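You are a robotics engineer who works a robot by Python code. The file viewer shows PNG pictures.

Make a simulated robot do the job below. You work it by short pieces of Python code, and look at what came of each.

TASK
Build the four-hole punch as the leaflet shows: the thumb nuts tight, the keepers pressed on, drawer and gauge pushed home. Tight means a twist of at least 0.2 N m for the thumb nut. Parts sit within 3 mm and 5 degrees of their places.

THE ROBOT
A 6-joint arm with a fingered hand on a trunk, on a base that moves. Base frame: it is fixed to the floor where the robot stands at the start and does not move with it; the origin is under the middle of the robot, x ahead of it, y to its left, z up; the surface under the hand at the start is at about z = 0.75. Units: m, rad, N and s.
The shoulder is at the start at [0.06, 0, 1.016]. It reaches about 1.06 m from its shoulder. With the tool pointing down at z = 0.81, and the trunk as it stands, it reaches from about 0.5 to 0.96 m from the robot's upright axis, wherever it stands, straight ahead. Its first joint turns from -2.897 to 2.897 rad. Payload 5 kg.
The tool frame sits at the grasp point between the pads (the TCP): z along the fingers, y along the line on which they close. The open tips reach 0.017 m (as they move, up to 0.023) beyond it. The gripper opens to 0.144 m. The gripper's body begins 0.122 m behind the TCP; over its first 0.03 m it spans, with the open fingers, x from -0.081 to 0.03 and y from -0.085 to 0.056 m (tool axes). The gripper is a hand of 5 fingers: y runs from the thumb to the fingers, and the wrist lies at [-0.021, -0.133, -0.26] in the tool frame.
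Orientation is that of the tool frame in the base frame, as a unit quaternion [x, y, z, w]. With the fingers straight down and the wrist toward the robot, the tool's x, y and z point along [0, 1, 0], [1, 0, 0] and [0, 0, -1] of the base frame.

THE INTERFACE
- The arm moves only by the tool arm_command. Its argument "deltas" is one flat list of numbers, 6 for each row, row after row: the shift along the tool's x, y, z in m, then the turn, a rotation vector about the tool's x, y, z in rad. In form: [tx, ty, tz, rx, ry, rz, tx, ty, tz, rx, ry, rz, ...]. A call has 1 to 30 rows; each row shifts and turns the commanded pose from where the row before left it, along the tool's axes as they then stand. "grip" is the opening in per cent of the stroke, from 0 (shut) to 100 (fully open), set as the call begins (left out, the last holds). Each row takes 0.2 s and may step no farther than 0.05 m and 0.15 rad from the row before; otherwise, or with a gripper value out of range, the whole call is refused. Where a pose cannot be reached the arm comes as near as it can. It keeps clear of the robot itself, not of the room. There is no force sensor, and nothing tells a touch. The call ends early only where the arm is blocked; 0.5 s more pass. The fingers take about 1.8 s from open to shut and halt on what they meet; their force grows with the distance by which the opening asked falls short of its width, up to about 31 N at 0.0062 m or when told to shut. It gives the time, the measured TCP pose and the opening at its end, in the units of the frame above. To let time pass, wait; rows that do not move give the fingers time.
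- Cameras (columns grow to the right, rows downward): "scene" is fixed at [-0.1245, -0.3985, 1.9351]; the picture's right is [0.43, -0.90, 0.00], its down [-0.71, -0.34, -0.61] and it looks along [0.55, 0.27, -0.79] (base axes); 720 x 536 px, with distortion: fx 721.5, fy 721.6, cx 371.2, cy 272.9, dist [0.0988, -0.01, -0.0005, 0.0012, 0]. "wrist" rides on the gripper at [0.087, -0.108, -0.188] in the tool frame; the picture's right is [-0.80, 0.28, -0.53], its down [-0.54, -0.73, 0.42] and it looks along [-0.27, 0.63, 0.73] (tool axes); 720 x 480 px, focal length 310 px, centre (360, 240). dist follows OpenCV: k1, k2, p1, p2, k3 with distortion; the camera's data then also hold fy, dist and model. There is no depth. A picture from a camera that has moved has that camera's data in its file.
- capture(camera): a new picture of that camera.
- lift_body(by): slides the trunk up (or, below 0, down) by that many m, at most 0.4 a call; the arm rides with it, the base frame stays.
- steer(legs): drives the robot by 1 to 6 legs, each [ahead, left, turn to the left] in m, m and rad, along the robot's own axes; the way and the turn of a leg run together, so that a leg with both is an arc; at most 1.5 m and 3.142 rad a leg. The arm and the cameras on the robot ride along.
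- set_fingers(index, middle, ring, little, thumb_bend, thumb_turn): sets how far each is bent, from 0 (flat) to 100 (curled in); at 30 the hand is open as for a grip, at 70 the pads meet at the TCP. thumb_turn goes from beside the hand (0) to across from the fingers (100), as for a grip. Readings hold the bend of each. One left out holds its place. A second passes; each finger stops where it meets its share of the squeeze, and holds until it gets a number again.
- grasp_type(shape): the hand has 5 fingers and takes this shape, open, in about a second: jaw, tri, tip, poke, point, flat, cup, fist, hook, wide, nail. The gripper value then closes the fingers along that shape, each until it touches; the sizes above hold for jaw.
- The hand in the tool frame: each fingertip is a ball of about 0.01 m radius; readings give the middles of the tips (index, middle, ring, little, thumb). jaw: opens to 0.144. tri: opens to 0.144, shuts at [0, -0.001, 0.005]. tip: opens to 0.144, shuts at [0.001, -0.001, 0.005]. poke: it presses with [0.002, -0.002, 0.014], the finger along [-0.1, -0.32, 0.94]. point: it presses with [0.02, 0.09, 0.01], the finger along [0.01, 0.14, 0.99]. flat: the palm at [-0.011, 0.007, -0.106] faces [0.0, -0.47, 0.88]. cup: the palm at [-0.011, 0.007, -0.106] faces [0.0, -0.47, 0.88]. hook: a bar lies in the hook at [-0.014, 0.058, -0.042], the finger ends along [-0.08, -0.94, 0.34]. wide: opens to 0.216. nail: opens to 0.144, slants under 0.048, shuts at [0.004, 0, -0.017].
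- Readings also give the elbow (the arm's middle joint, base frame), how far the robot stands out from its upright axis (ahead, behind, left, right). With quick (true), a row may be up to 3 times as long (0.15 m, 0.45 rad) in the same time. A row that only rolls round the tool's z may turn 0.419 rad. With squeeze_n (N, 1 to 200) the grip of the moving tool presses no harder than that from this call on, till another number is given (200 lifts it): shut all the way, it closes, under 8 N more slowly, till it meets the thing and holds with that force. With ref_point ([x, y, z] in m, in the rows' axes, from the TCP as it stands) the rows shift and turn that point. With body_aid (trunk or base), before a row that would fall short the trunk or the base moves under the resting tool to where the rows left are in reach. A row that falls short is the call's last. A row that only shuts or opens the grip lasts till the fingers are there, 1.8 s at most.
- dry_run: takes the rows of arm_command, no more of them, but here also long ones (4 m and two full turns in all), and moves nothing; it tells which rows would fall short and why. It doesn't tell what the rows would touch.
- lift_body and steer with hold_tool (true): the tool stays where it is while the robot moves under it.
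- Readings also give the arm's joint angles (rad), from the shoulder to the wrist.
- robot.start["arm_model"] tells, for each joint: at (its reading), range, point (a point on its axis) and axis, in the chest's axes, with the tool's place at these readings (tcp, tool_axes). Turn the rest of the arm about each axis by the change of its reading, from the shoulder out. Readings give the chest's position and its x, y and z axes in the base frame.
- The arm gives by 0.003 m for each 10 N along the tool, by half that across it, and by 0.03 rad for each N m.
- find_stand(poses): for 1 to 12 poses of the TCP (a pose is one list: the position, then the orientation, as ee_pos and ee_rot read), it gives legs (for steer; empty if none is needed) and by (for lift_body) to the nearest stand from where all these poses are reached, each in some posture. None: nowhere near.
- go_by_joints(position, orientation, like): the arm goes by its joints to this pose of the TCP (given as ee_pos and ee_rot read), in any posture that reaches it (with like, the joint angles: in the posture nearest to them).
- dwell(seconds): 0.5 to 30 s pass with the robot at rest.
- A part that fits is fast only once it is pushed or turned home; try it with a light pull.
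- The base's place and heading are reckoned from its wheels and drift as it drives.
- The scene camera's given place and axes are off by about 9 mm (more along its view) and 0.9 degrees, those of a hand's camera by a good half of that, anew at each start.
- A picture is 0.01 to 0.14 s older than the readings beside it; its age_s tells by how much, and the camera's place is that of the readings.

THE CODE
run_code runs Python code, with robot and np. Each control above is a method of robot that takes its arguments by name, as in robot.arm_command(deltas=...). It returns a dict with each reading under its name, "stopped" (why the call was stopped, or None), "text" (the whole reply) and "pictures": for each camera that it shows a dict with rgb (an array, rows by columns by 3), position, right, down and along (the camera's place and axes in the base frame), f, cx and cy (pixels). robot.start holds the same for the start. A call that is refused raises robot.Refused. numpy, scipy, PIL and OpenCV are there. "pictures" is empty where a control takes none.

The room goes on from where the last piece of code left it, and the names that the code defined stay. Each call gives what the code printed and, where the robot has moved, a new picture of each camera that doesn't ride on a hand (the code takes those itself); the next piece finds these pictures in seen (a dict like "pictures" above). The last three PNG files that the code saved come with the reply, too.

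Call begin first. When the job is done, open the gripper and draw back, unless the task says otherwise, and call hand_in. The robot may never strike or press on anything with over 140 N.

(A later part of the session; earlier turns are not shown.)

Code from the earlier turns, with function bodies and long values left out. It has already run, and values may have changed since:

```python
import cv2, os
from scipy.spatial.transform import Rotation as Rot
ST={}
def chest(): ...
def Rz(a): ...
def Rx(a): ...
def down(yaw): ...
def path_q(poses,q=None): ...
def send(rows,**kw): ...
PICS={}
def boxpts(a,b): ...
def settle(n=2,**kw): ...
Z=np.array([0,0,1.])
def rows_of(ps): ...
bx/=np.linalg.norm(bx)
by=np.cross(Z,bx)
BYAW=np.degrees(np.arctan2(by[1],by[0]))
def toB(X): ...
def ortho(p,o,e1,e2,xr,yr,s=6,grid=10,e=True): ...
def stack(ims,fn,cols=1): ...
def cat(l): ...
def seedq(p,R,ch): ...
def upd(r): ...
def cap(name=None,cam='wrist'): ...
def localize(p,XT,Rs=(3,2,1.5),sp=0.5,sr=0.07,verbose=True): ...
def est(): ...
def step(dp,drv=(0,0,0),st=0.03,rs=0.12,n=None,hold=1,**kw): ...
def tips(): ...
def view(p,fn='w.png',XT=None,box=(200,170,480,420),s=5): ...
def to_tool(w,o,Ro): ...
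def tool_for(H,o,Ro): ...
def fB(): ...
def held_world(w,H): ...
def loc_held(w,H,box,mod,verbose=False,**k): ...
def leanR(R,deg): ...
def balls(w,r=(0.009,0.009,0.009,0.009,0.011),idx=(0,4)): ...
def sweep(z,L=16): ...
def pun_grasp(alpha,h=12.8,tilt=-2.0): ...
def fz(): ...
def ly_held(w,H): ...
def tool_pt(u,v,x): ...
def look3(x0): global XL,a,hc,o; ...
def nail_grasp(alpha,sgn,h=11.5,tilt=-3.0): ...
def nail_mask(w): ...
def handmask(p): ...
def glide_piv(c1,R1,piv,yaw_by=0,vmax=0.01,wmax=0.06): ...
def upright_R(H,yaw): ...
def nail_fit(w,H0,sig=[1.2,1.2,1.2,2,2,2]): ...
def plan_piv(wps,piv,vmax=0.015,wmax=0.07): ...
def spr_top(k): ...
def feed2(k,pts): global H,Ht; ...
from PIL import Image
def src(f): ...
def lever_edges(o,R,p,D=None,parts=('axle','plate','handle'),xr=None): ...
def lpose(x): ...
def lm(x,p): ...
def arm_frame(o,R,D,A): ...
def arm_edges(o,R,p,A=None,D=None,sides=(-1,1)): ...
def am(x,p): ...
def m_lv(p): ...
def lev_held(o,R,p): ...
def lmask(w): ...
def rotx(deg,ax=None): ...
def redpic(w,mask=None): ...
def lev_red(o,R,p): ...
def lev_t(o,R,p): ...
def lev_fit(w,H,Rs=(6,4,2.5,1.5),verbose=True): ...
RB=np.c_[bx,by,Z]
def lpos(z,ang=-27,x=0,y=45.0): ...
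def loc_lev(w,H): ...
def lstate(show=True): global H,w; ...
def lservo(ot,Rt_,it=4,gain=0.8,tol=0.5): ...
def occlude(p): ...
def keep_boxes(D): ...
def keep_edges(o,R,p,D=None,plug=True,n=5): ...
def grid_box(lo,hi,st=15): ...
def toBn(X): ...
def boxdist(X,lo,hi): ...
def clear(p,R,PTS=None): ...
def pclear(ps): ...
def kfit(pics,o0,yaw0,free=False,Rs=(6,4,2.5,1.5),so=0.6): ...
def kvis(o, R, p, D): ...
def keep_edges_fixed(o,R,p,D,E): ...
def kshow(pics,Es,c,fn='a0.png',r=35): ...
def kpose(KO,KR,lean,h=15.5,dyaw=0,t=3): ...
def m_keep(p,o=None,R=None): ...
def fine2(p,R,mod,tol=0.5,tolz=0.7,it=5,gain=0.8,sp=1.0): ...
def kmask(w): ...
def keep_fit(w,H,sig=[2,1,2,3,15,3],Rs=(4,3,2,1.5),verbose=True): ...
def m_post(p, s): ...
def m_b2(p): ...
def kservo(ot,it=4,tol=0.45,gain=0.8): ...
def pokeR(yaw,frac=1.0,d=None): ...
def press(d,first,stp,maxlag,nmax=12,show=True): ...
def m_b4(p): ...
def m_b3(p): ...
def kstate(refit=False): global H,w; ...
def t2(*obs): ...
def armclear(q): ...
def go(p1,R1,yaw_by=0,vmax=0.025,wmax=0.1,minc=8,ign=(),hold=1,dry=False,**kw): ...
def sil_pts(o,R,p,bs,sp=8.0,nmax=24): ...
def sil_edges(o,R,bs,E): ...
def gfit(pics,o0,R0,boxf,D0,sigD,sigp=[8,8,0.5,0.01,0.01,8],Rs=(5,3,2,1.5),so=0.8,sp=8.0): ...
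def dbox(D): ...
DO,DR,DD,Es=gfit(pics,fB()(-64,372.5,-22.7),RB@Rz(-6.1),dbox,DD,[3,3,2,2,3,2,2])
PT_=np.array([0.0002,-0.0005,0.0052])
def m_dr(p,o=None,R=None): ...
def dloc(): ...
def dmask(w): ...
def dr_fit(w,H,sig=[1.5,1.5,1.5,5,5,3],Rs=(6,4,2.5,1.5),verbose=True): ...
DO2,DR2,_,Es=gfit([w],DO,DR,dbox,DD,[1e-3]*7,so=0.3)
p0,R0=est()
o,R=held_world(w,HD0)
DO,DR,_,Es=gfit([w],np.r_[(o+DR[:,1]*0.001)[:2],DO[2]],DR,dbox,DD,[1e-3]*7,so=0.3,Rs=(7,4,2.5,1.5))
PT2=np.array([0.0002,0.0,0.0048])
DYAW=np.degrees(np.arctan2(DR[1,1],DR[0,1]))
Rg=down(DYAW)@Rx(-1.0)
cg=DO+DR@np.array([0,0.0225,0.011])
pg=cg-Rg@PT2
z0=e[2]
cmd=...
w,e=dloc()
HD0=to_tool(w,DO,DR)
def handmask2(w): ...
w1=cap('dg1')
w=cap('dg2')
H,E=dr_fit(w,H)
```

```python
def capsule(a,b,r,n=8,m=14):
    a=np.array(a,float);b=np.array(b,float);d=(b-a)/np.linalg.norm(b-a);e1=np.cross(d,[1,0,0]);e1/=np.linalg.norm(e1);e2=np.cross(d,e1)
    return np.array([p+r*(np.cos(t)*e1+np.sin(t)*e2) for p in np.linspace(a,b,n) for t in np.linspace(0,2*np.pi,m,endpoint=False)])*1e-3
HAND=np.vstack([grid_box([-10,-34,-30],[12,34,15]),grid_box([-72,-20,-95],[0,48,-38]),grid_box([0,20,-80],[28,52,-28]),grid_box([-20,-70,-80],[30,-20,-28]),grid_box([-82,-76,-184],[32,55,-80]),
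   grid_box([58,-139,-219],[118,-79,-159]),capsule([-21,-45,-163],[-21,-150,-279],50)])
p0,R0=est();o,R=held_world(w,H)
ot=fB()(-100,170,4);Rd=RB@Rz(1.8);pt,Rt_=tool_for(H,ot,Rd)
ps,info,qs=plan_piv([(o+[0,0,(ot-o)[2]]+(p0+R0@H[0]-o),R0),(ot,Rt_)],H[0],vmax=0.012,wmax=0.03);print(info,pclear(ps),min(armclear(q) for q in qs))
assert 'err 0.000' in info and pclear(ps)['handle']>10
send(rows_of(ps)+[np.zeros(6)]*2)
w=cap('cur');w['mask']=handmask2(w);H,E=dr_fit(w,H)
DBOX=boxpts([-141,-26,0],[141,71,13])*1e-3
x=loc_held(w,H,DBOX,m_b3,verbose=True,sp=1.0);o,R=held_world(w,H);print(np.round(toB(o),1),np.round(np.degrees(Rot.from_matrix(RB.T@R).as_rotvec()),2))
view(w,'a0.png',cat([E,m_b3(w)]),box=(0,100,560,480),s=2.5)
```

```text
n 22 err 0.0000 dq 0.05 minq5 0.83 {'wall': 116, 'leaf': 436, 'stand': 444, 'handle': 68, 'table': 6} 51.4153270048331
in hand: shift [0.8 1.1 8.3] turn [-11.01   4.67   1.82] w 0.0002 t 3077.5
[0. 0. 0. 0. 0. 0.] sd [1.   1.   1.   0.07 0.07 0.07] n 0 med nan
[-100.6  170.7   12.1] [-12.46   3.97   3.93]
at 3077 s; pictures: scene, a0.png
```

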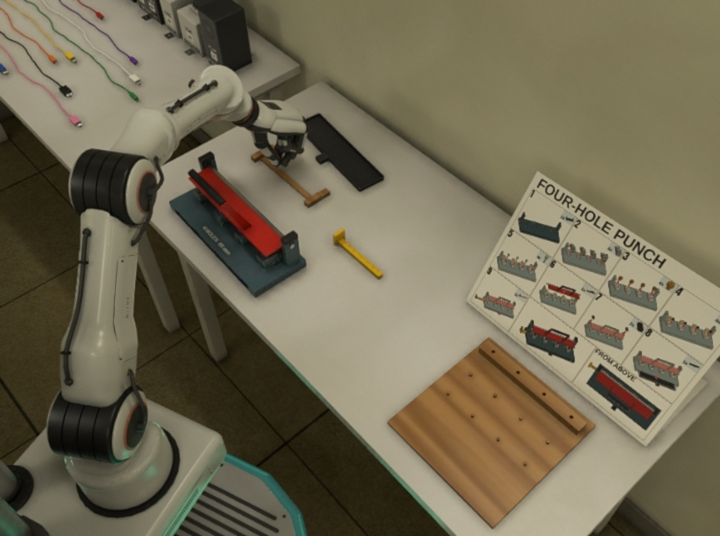

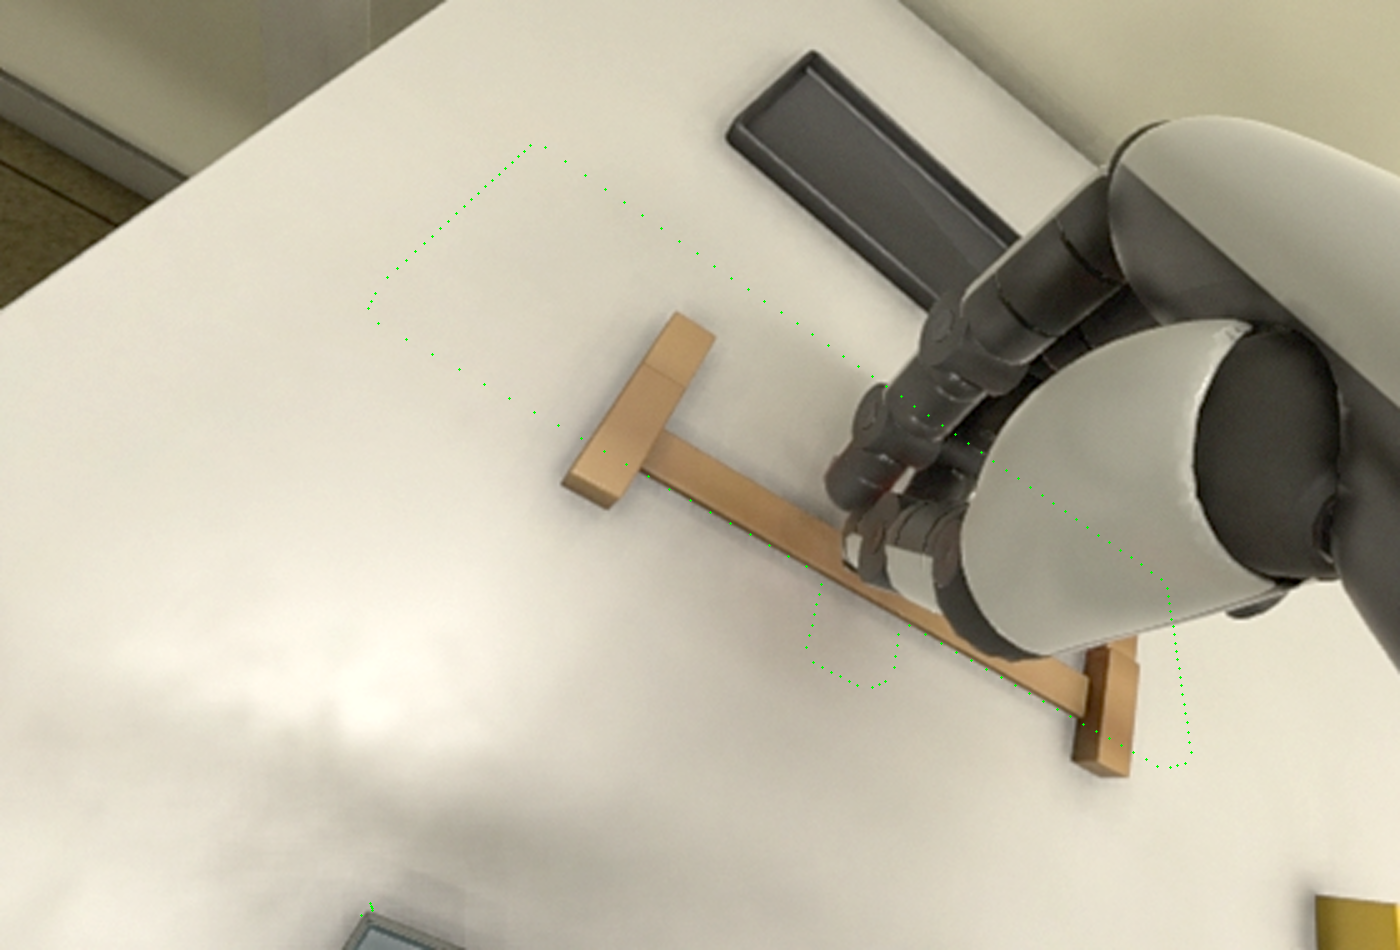

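```python
step([0,0,0.04],st=0.01)
w=cap('sv0')
DO,DR,_,Es=gfit([w],DO,DR,dbox,DD,[1e-3]*7,so=0.3,Rs=(8,5,2.5,1.5))
view(w,'a2.png',Es[0],box=(150,50,550,350),s=3)
go(fB()(150,180,180),down(BYAW+20),minc=30)
go(fB()(330,60,200),down(BYAW+20)@Rx(18),minc=30)
w=cap('sv1');print(localize(w,m_b3(w),sp=1.2))
a=ortho(w,fB()(0,0,-22.5),bx,by,(0,620),(-160,340),s=2.4,grid=50);Image.fromarray(a).save('a0.png')
view(w,'a1.png',m_b3(w),box=(0,0,720,480),s=2)
```

```text
o [-71.6 307.  -21.8] rot [ 0.    0.01 -4.97] {'hx': 139.1, 'dy': 69.6, 'hz': 11.9, 'tx': 10.3, 'ty': 24.6, 't0': 0.7, 't1': 11.6} [ 0.  0. -0.]
go n 18 e 0.0000 dq 0.11 q5 0.75 {'wall': 237, 'leaf': 282, 'stand': 316, 'handle': 94, 'table': 69, 'arm': 80}
go n 14 e 0.0000 dq 0.06 q5 0.83 {'wall': 238, 'leaf': 233, 'stand': 249, 'handle': 130, 'table': 188, 'arm': 219}
[ 0.81 -0.39 -0.45 -0.01 -0.01 -0.02] sd [0.3  0.26 0.49 0.06 0.07 0.04] n 78 med 0.04
[ 0.8063 -0.3914 -0.4489 -0.0108 -0.0094 -0.0186]
at 3087 s; pictures: scene, a2.png, a0.png, a1.png
```

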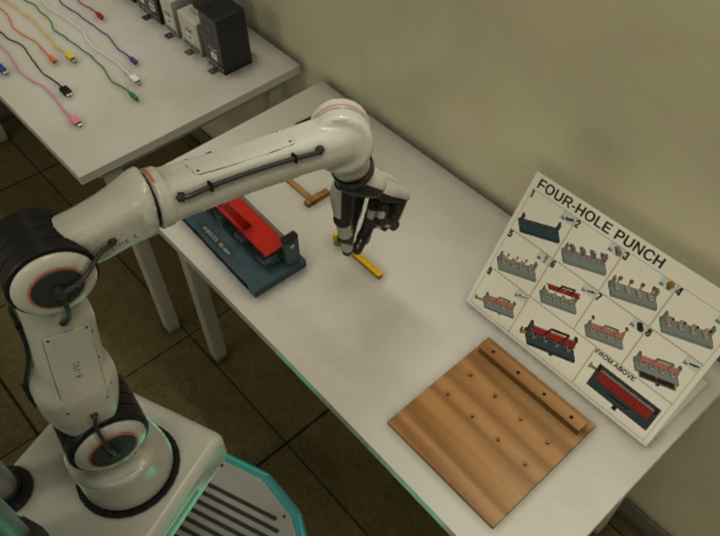

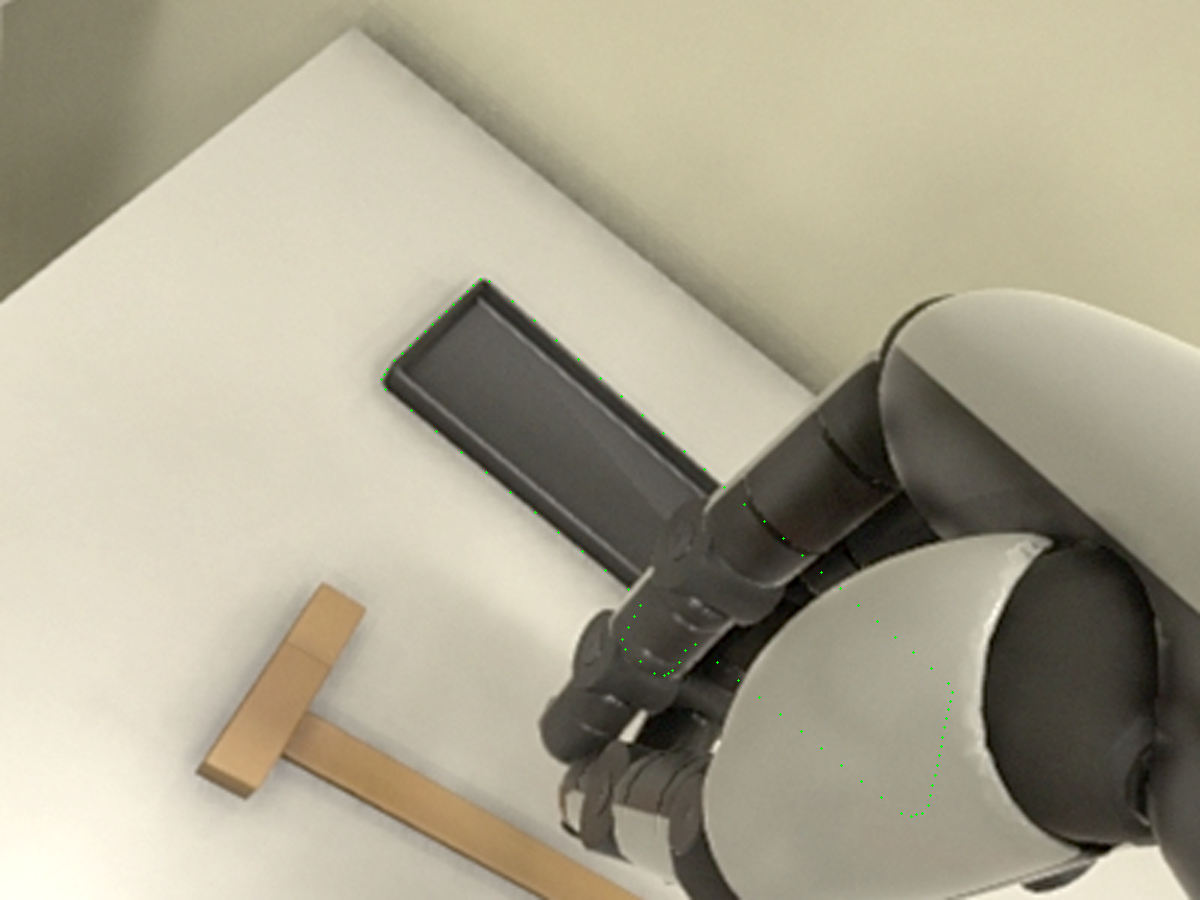

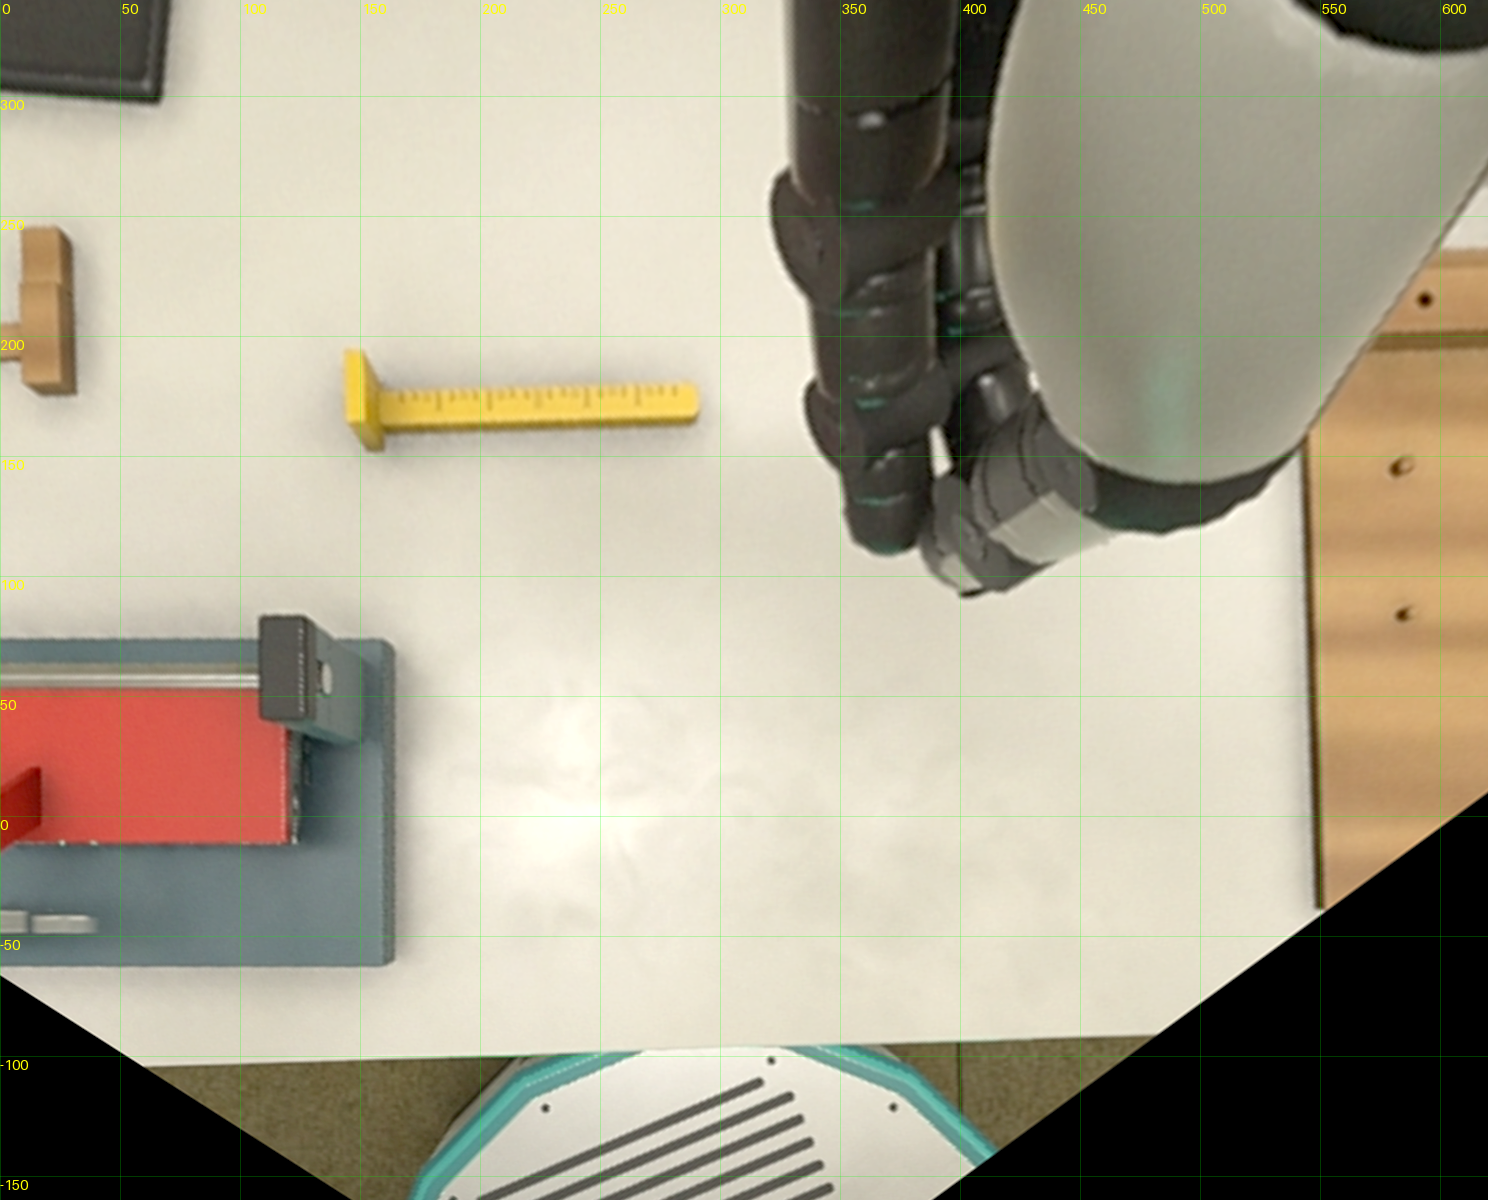

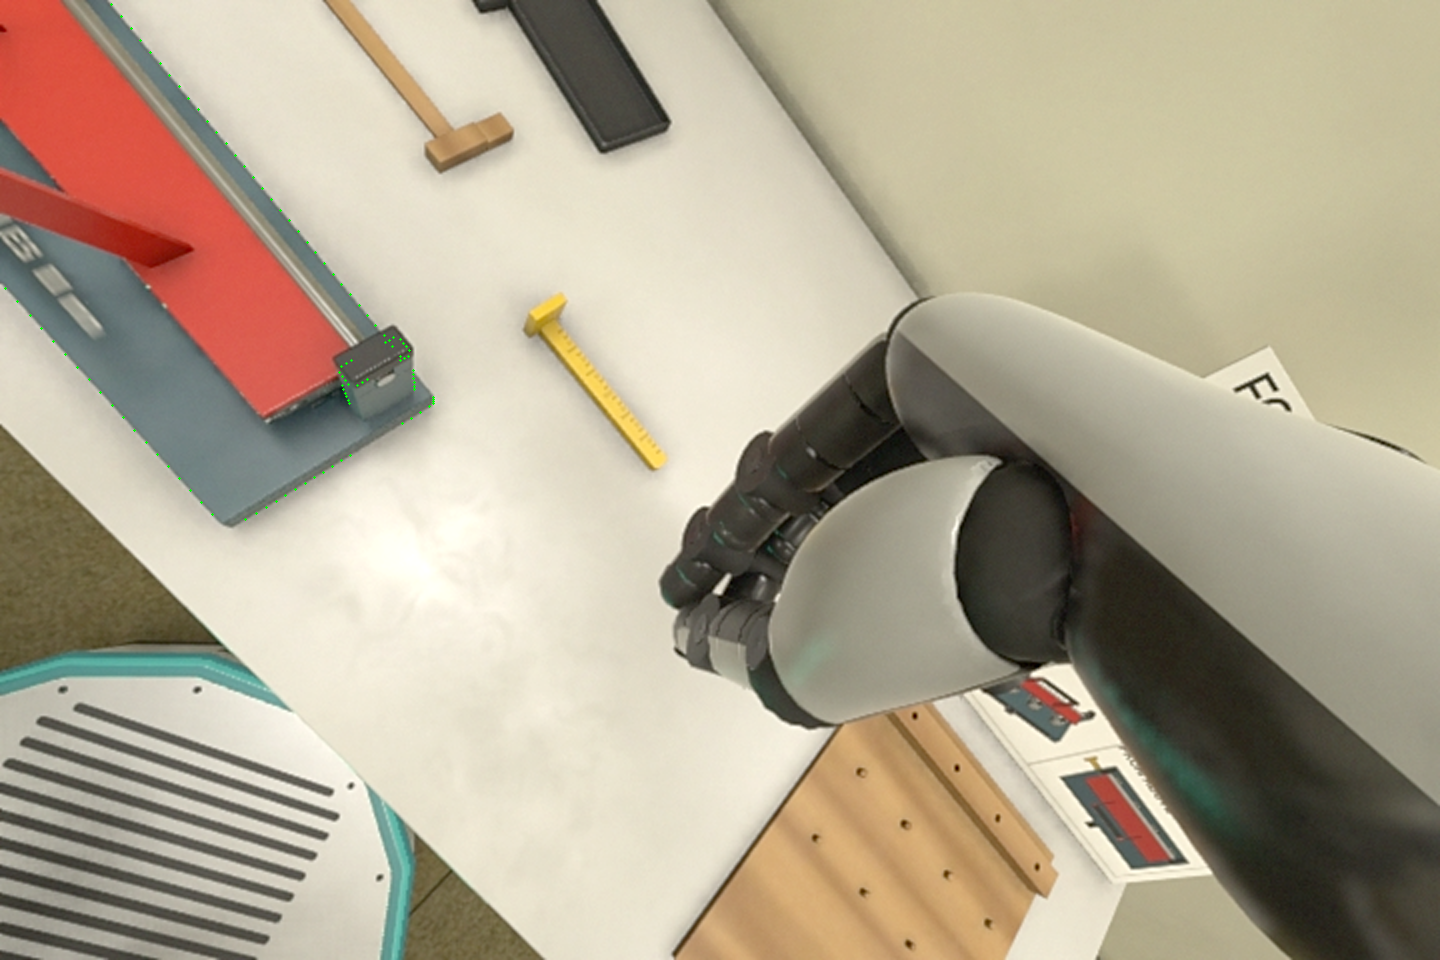

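```python
def rect_pts(lo,hi,st=5):
    xs=np.arange(lo[0],hi[0]+.1,st);ys=np.arange(lo[1],hi[1]+.1,st)
    return np.array([(x,y) for x in xs for y in(lo[1],hi[1])]+[(x,y) for y in ys for x in(lo[0],hi[0])])
DPTS=np.vstack([rect_pts((-140,-35),(140,35)),rect_pts((-13,-86),(13,-35)),rect_pts((-25,35),(25,58))])
OBS=dict(gauge=((149,150),(293,188)),rests=((-186,166),(34,240)),base=((-165,-60),(165,70)),leaf=((457,250),(900,480)),tray=((540,-80),(850,240)),wall=((-400,495),(900,600)))
def dclear(x,y,a):
    P_=DPTS@Rz(a)[:2,:2].T+[x,y];return {k:boxdist(P_,*v) for k,v in OBS.items()}
def dpose(x,y,a):
    R=RB@Rz(a);return fB()(x,y,-21.9)-R@np.array([0,0.035,0]),R
c0=toB(DO+DR@np.array([0,0.035,0]));print(c0)
WP=[(c0[0],c0[1],-5),(60,355,-5),(190,360,-8),(300,335,-45),(388,215,-62),(415,70,-62),(385,20,-35)]
Rg=down(np.degrees(np.arctan2(DR[1,1],DR[0,1])))@Rx(-0.7);pg=DO+DR@np.array([0,0.0225-0.002,0.0122])-Rg@PT2
HC=(Rg.T@(DO-pg),Rg.T@DR)
q=seedq(pg,Rg,chest())[0]
for a,b in zip(WP[:-1],WP[1:]):
    L=np.linspace(a,b,15);cs=[dclear(*l) for l in L];ps=[tool_for(HC,*dpose(*l)) for l in L]
    out=path_q(ps,q);q=out[-1][0];qs=np.array([o[0] for o in out])
    print(b,{k:round(min(c[k] for c in cs)) for k in OBS},pclear(ps),'e %.4f'%max(o[1] for o in out),'dq %.2f'%np.abs(np.diff(qs,axis=0)).max(),np.round(q,2),'q5 %.2f'%qs[:,5].min())
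```

```text
[-68.5452 341.8436 -21.8448]
(60, 355, -5) {'gauge': 115, 'rests': 15, 'base': 185, 'leaf': 254, 'tray': 350, 'wall': 80} {'wall': 100, 'leaf': 309, 'stand': 318, 'handle': 144, 'table': 3} e 0.0000 dq 0.03 [ 0.03  0.79  0.    1.14 -0.67  0.76  0.56] q5 0.76
(190, 360, -8) {'gauge': 83, 'rests': 31, 'base': 198, 'leaf': 123, 'tray': 226, 'wall': 74} {'wall': 94, 'leaf': 178, 'stand': 190, 'handle': 155, 'table': 3} e 0.0000 dq 0.02 [ 0.21  0.7   0.    1.31 -0.56  0.63  0.46] q5 0.63
(300, 335, -45) {'gauge': 74, 'rests': 106, 'base': 201, 'leaf': 33, 'tray': 118, 'wall': 36} {'wall': 94, 'leaf': 71, 'stand': 85, 'handle': 192, 'table': 3} e 0.0000 dq 0.07 [ 0.24  0.7   0.    1.29 -0.99  1.01  1.09] q5 0.63
(388, 215, -62) {'gauge': 6, 'rests': 201, 'base': 179, 'leaf': 19, 'tray': 55, 'wall': 36} {'wall': 112, 'leaf': 54, 'stand': 47, 'handle': 191, 'table': 3} e 0.0000 dq 0.04 [ 0.31  0.45  0.    1.7  -1.09  1.04  1.4 ] q5 1.01
(415, 70, -62) {'gauge': 13, 'rests': 268, 'base': 160, 'leaf': 19, 'tray': 28, 'wall': 140} {'wall': 223, 'leaf': 54, 'stand': 47, 'handle': 181, 'table': 3} e 0.0000 dq 0.04 [ 0.34  0.09  0.    2.19 -1.15  0.91  1.55] q5 0.91
(385, 20, -35) {'gauge': 3, 'rests': 236, 'base': 85, 'leaf': 87, 'tray': 20, 'wall': 285} {'wall': 368, 'leaf': 152, 'stand': 150, 'handle': 136, 'table': 3} e 0.0000 dq 0.03 [ 0.4  -0.17  0.    2.47 -1.09  0.52  1.28] q5 0.52
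at 3087 s; pictures: none, as the robot has not moved
```

```python
from scipy.optimize import minimize
def cost(v,rep=False):
    W=[(190,360,-8)]+[tuple(x) for x in v.reshape(-1,3)]+[(380,15,-35)];c=0;mn={k:1e9 for k in OBS}
    for a,b in zip(W[:-1],W[1:]):
        for l in np.linspace(a,b,9):
            d=dclear(*l)
            for k in d: c+=np.exp(-(d[k]-(6 if k in('leaf','tray','wall') else 0))/5);mn[k]=min(mn[k],d[k])
        c+=2e-6*np.sum((np.array(b)-a)**2*[1,1,4])*0.3
    if rep: return W,mn
    return c
v0=np.array([(300,335,-45),(385,240,-62),(405,150,-62),(415,50,-55)],float).ravel()
r=minimize(cost,v0,method='Powell',options=dict(maxfev=2500,xtol=0.5,ftol=1e-3))
W,mn=cost(r.x,True);print(np.round(W),{k:round(v) for k,v in mn.items()})
WP=[(c0[0],c0[1],-5),(60,358,-5)]+W
q=seedq(pg,Rg,chest())[0]
for a,b in zip(WP[:-1],WP[1:]):
    L=np.linspace(a,b,15);cs=[dclear(*l) for l in L];ps=[tool_for(HC,*dpose(*l)) for l in L]
    out=path_q(ps,q);q=out[-1][0];qs=np.array([o[0] for o in out])
    print(np.round(b),{k:round(min(c[k] for c in cs)) for k in OBS},pclear(ps),'e %.4f'%max(o[1] for o in out),np.round(q[[3,5,6]],2))
```

```text
[[ 190.  360.   -8.]
 [ 274.  322.  -38.]
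 [ 371.  262.  -88.]
 [ 446.  -19.  -73.]
 [ 345. -101.  -65.]
 [ 380.   15.  -35.]] {'gauge': 11, 'rests': 106, 'base': 79, 'leaf': 20, 'tray': 25, 'wall': 57}
[ 60 358  -5] {'gauge': 116, 'rests': 15, 'base': 185, 'leaf': 254, 'tray': 351, 'wall': 77} {'wall': 97, 'leaf': 309, 'stand': 318, 'handle': 144, 'table': 3} e 0.0000 [1.13 0.76 0.56]
[190 360  -8] {'gauge': 84, 'rests': 34, 'base': 201, 'leaf': 123, 'tray': 226, 'wall': 74} {'wall': 94, 'leaf': 178, 'stand': 190, 'handle': 158, 'table': 3} e 0.0000 [1.31 0.63 0.46]
[274. 322. -38.] {'gauge': 59, 'rests': 106, 'base': 189, 'leaf': 51, 'tray': 136, 'wall': 59} {'wall': 94, 'leaf': 94, 'stand': 108, 'handle': 184, 'table': 3} e 0.0000 [1.39 0.91 1.06]
[371. 262. -88.] {'gauge': 38, 'rests': 178, 'base': 184, 'leaf': 28, 'tray': 110, 'wall': 57} {'wall': 121, 'leaf': 50, 'stand': 51, 'handle': 185, 'table': 3} e 0.0000 [1.19 1.59 1.42]
[446. -19. -73.] {'gauge': 9, 'rests': 252, 'base': 162, 'leaf': 19, 'tray': 32, 'wall': 91} {'wall': 121, 'leaf': 47, 'stand': 43, 'handle': 175, 'table': 3} e 0.0000 [2.38 1.01 1.65]
[ 345. -101.  -65.] {'gauge': 84, 'rests': 269, 'base': 89, 'leaf': 126, 'tray': 32, 'wall': 370} {'wall': 432, 'leaf': 241, 'stand': 242, 'handle': 93, 'table': 3} e 0.0100 [2.57 1.2  1.68]
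[380  15 -35] {'gauge': 26, 'rests': 233, 'base': 79, 'leaf': 185, 'tray': 25, 'wall': 371} {'wall': 432, 'leaf': 214, 'stand': 215, 'handle': 93, 'table': 3} e 0.0100 [2.49 0.53 1.29]
at 3087 s; pictures: none, as the robot has not moved
```

```python
upd(robot.grasp_type(shape='tip'));settle(3,grip=16)
GP=[]
for i,(pos,yaw,ln,t) in enumerate((((260,170,60),10,-25,5),((215,215,55),70,-15,10),((150,215,55),95,-5,5))):
    go(fB()(*pos),leanR(down(BYAW+yaw),ln)@Rx(-t),minc=20);w=cap('ga%d'%i);localize(w,m_b3(w),sp=1.2);GP.append(w)
for i in range(3): view(GP[i],'a%d.png'%i,None,box=(160,160,480,480),s=3)
```

```text
go n 13 e 0.0000 dq 0.22 q5 0.50 {'wall': 273, 'leaf': 189, 'stand': 197, 'handle': 41, 'table': 62, 'arm': 112}
[0. 0. 0. 0. 0. 0.] sd [1.2  1.2  1.2  0.07 0.07 0.07] n 0 med nan
go n 18 e 0.0000 dq 0.63 q5 0.19 {'wall': 214, 'leaf': 164, 'stand': 184, 'handle': 41, 'table': 55, 'arm': 111}
Traceback (most recent call last):
  File "code275", line 4, in <module>
    go(fB()(*pos),leanR(down(BYAW+yaw),ln)@Rx(-t),minc=20);w=cap('ga%d'%i);localize(w,m_b3(w),sp=1.2);GP.append(w)
    ~~^^^^^^^^^^^^^^^^^^^^^^^^^^^^^^^^^^^^^^^^^^^^^^^^^^^^
  File "code261", line 14, in go
    assert e<1e-3 and dq<0.4 and all(v>=minc for k,v in c.items() if k not in ign)
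           ^^^^^^^^^^^^^^^^^^^^^^^^^^^^^^^^^^^^^^^^^^^^^^^^^^^^^^^^^^^^^^^^^^^^^^^
AssertionError
at 3093 s; pictures: scene
```

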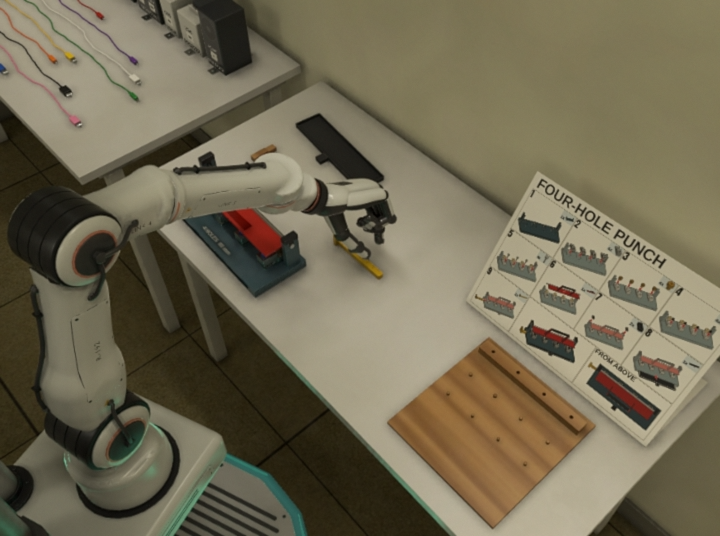

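```python
go(fB()(245,190,65),down(BYAW+20),minc=20)
for i,(pos,yaw,ln,t) in enumerate((((215,215,55),70,-10,10),((150,215,55),95,-5,5))):
    go(fB()(*pos),leanR(down(BYAW+yaw),ln)@Rx(-t),minc=20);w=cap('ga%d'%(i+1));localize(w,m_b3(w),sp=1.2);GP.append(w)
for i in range(3): view(GP[i],'a%d.png'%i,None,box=(160,160,480,480),s=3)
```

```text
go n 8 e 0.0000 dq 0.36 q5 0.40 {'wall': 227, 'leaf': 169, 'stand': 174, 'handle': 41, 'table': 60, 'arm': 112}
go n 15 e 0.0000 dq 0.16 q5 0.60 {'wall': 205, 'leaf': 158, 'stand': 173, 'handle': 131, 'table': 56, 'arm': 173}
[ 0.95 -0.12 -1.48 -0.01 -0.01 -0.03] sd [0.11 0.29 0.52 0.07 0.07 0.03] n 56 med 0.08
go n 7 e 0.0000 dq 0.10 q5 1.11 {'wall': 200, 'leaf': 158, 'stand': 179, 'handle': 160, 'table': 55, 'arm': 179}
[ 1.7  -0.14 -1.31  0.01  0.02 -0.  ] sd [0.11 0.17 0.39 0.07 0.06 0.03] n 74 med 0.07
at 3101 s; pictures: scene, a0.png, a1.png, a2.png
```

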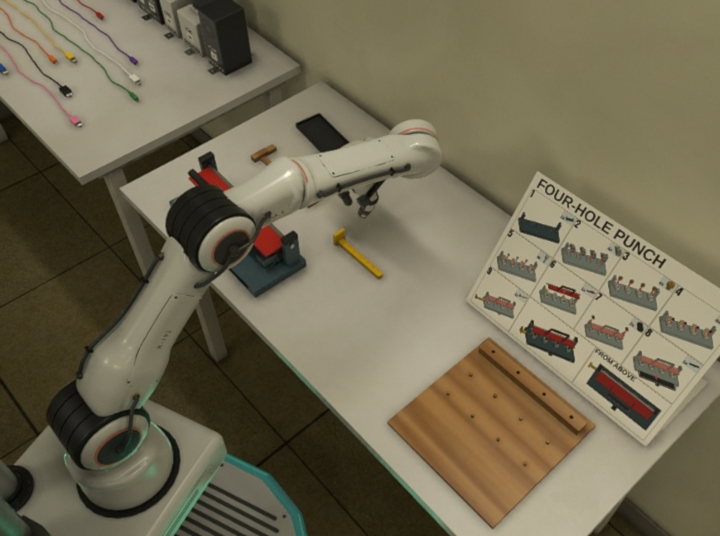

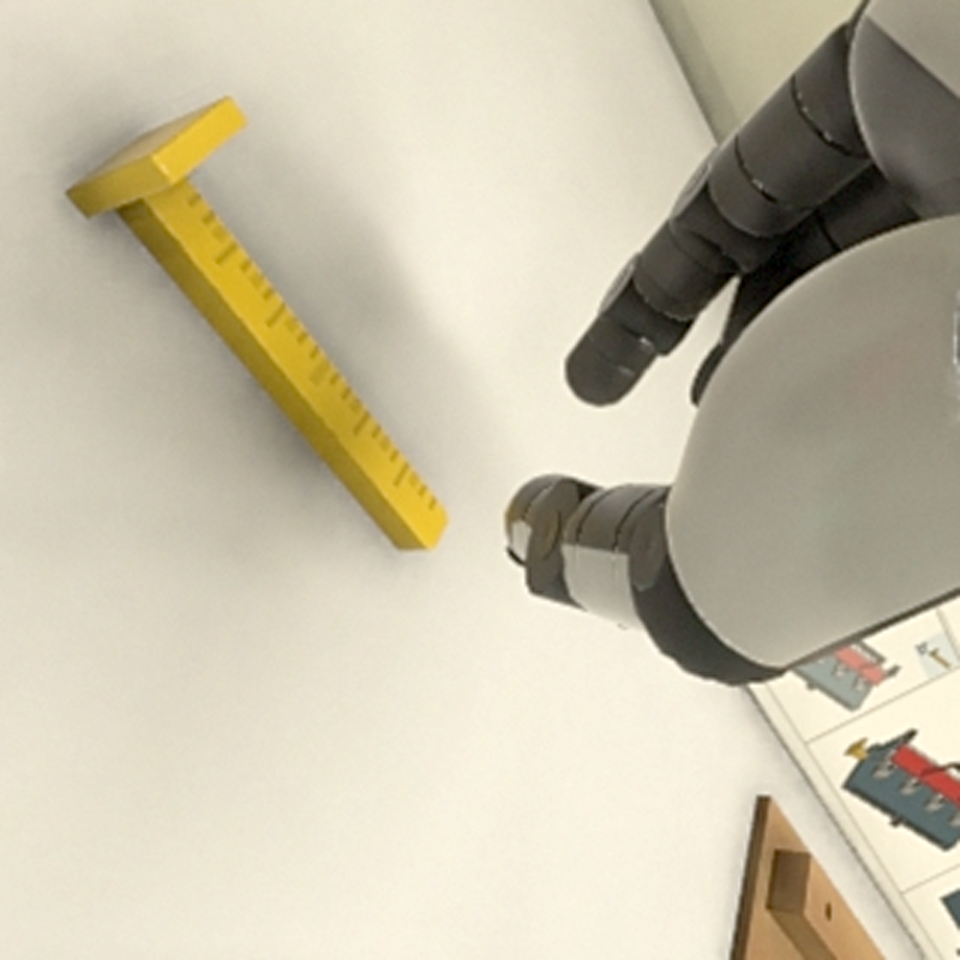

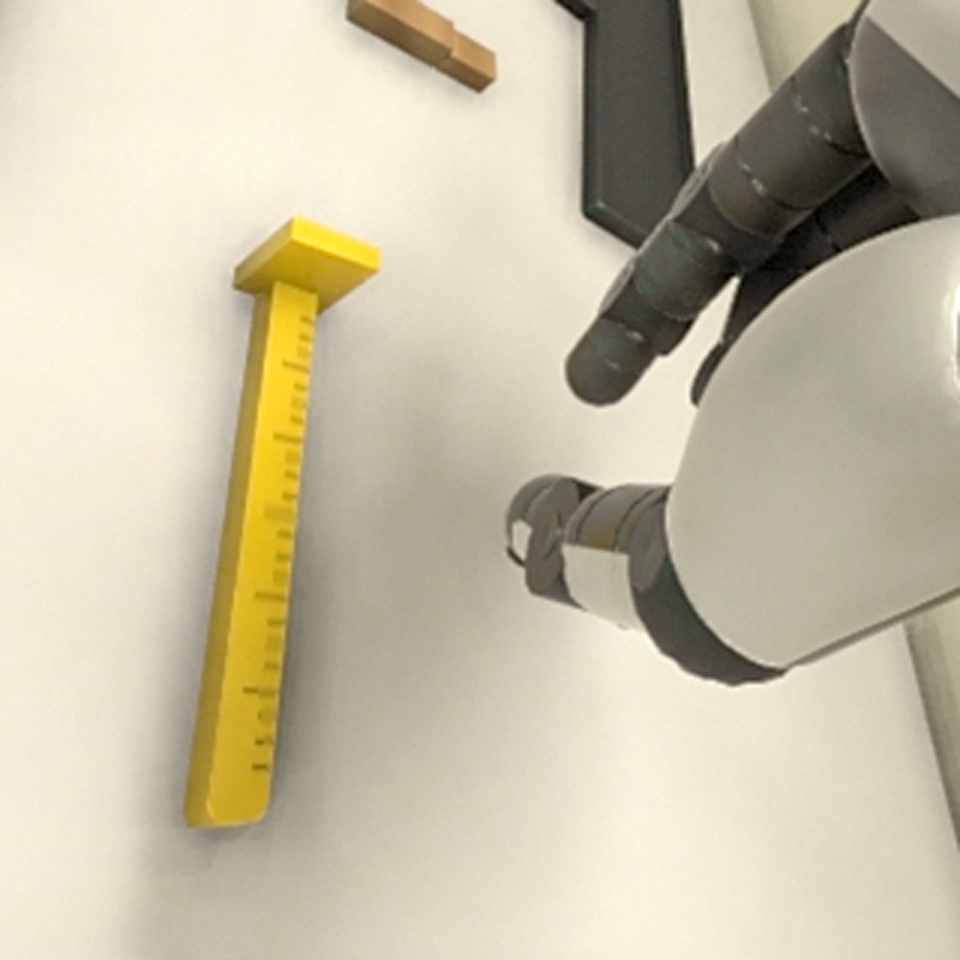

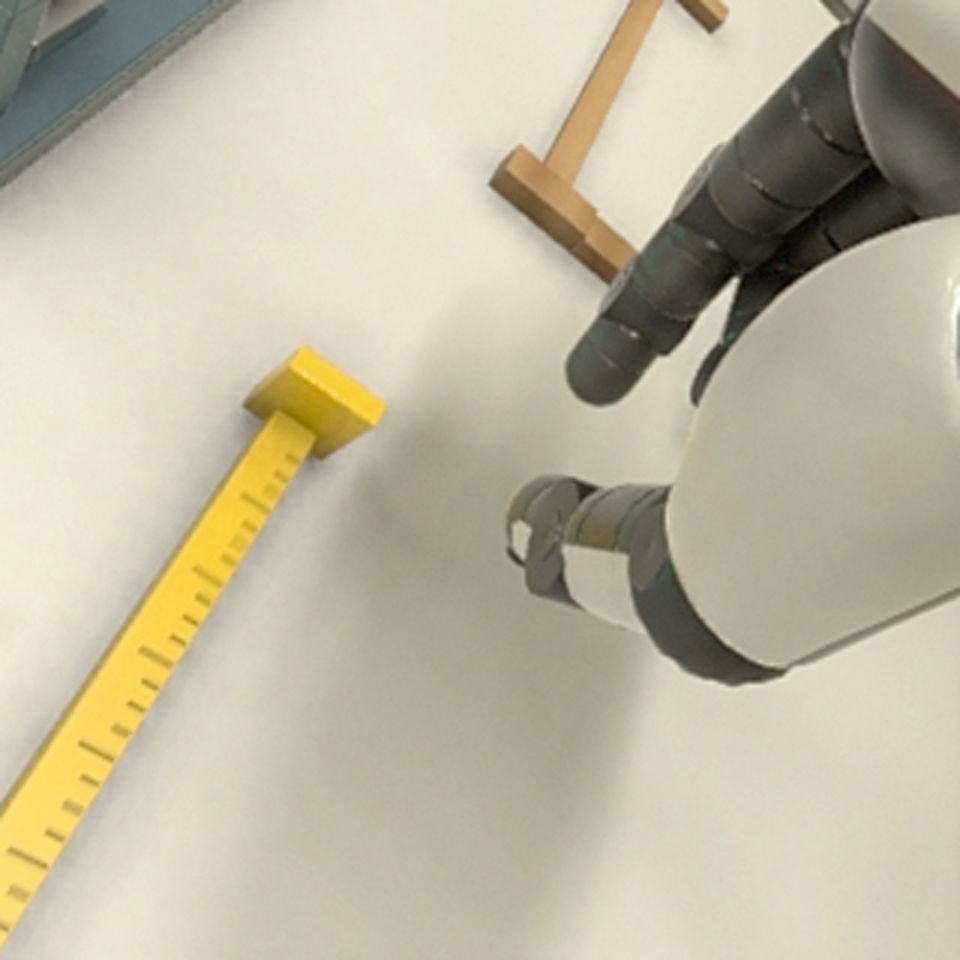

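```python
def yelpic(w):
    q=dict(w);a=w['rgb'].astype(np.float32);r=(0.5*(a[...,0]+a[...,1])-a[...,2])/(a.sum(2)+30)*18
    r=cv2.GaussianBlur(np.clip(r,0,6.0),(0,0),0.6);q['f4']=np.dstack([r,r*0,r*0]).astype(np.float32);return q
GD=dict(ft=7.,fw=15.,fh=30.,L=138.,bw=7.,b0=0.,b1=12.)
def gbox(D): return [([0,-D['fw'],0],[D['ft'],D['fw'],D['fh']]),([D['ft'],-D['bw'],D['b0']],[D['L'],D['bw'],D['b1']])]
pics=GP+[PICS[n] for n in('k0','side4','lv4')]
GO,GR,GD,Es=gfit(pics,fB()(153,167.5,-22.2),RB@Rz(1.5),gbox,GD,[2,3,4,4,2,1,3],sp=5,Rs=(5,3,2,1.5))
ims=[]
for i,b in enumerate(((170,180,330,350),(200,220,330,450),(160,260,310,480))):
    view(pics[i],'x.png',Es[i],box=b,s=4);im=np.array(Image.open('x.png').convert('RGB'));c=np.zeros((920,640,3),np.uint8);c[:im.shape[0],:im.shape[1]]=im[:920,:640];ims.append(c)
stack(ims,'a0.png',3)
ims=[]
for n in('kl0',):
    p=PICS[n];localize(p,m_b3(p),sp=1.2);ims.append(ortho(p,fB()(-165,0,0),-by,Z,(-75,0),(-30,8),s=14,grid=5))
stack(ims,'a1.png',1)
```

```text
o [152.4 164.9 -22.7] rot [0.   0.   1.66] {'ft': 7.6, 'fw': 13.4, 'fh': 32.3, 'L': 136.8, 'bw': 5.3, 'b0': -2.9, 'b1': 14.3} [-0.  -0.  -0.  -0.7 -0.1  0.6  1.2  0.5 -0.8 -0.2 -0.1  0.2 -0.4 -0.5 -2.3  0.1  0.3  1.1]
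[ 1.3   0.25 -0.96  0.02 -0.01  0.02] sd [0.13 0.24 0.35 0.06 0.07 0.06] n 41 med 0.07
at 3101 s; pictures: x.png, a0.png, a1.png
```

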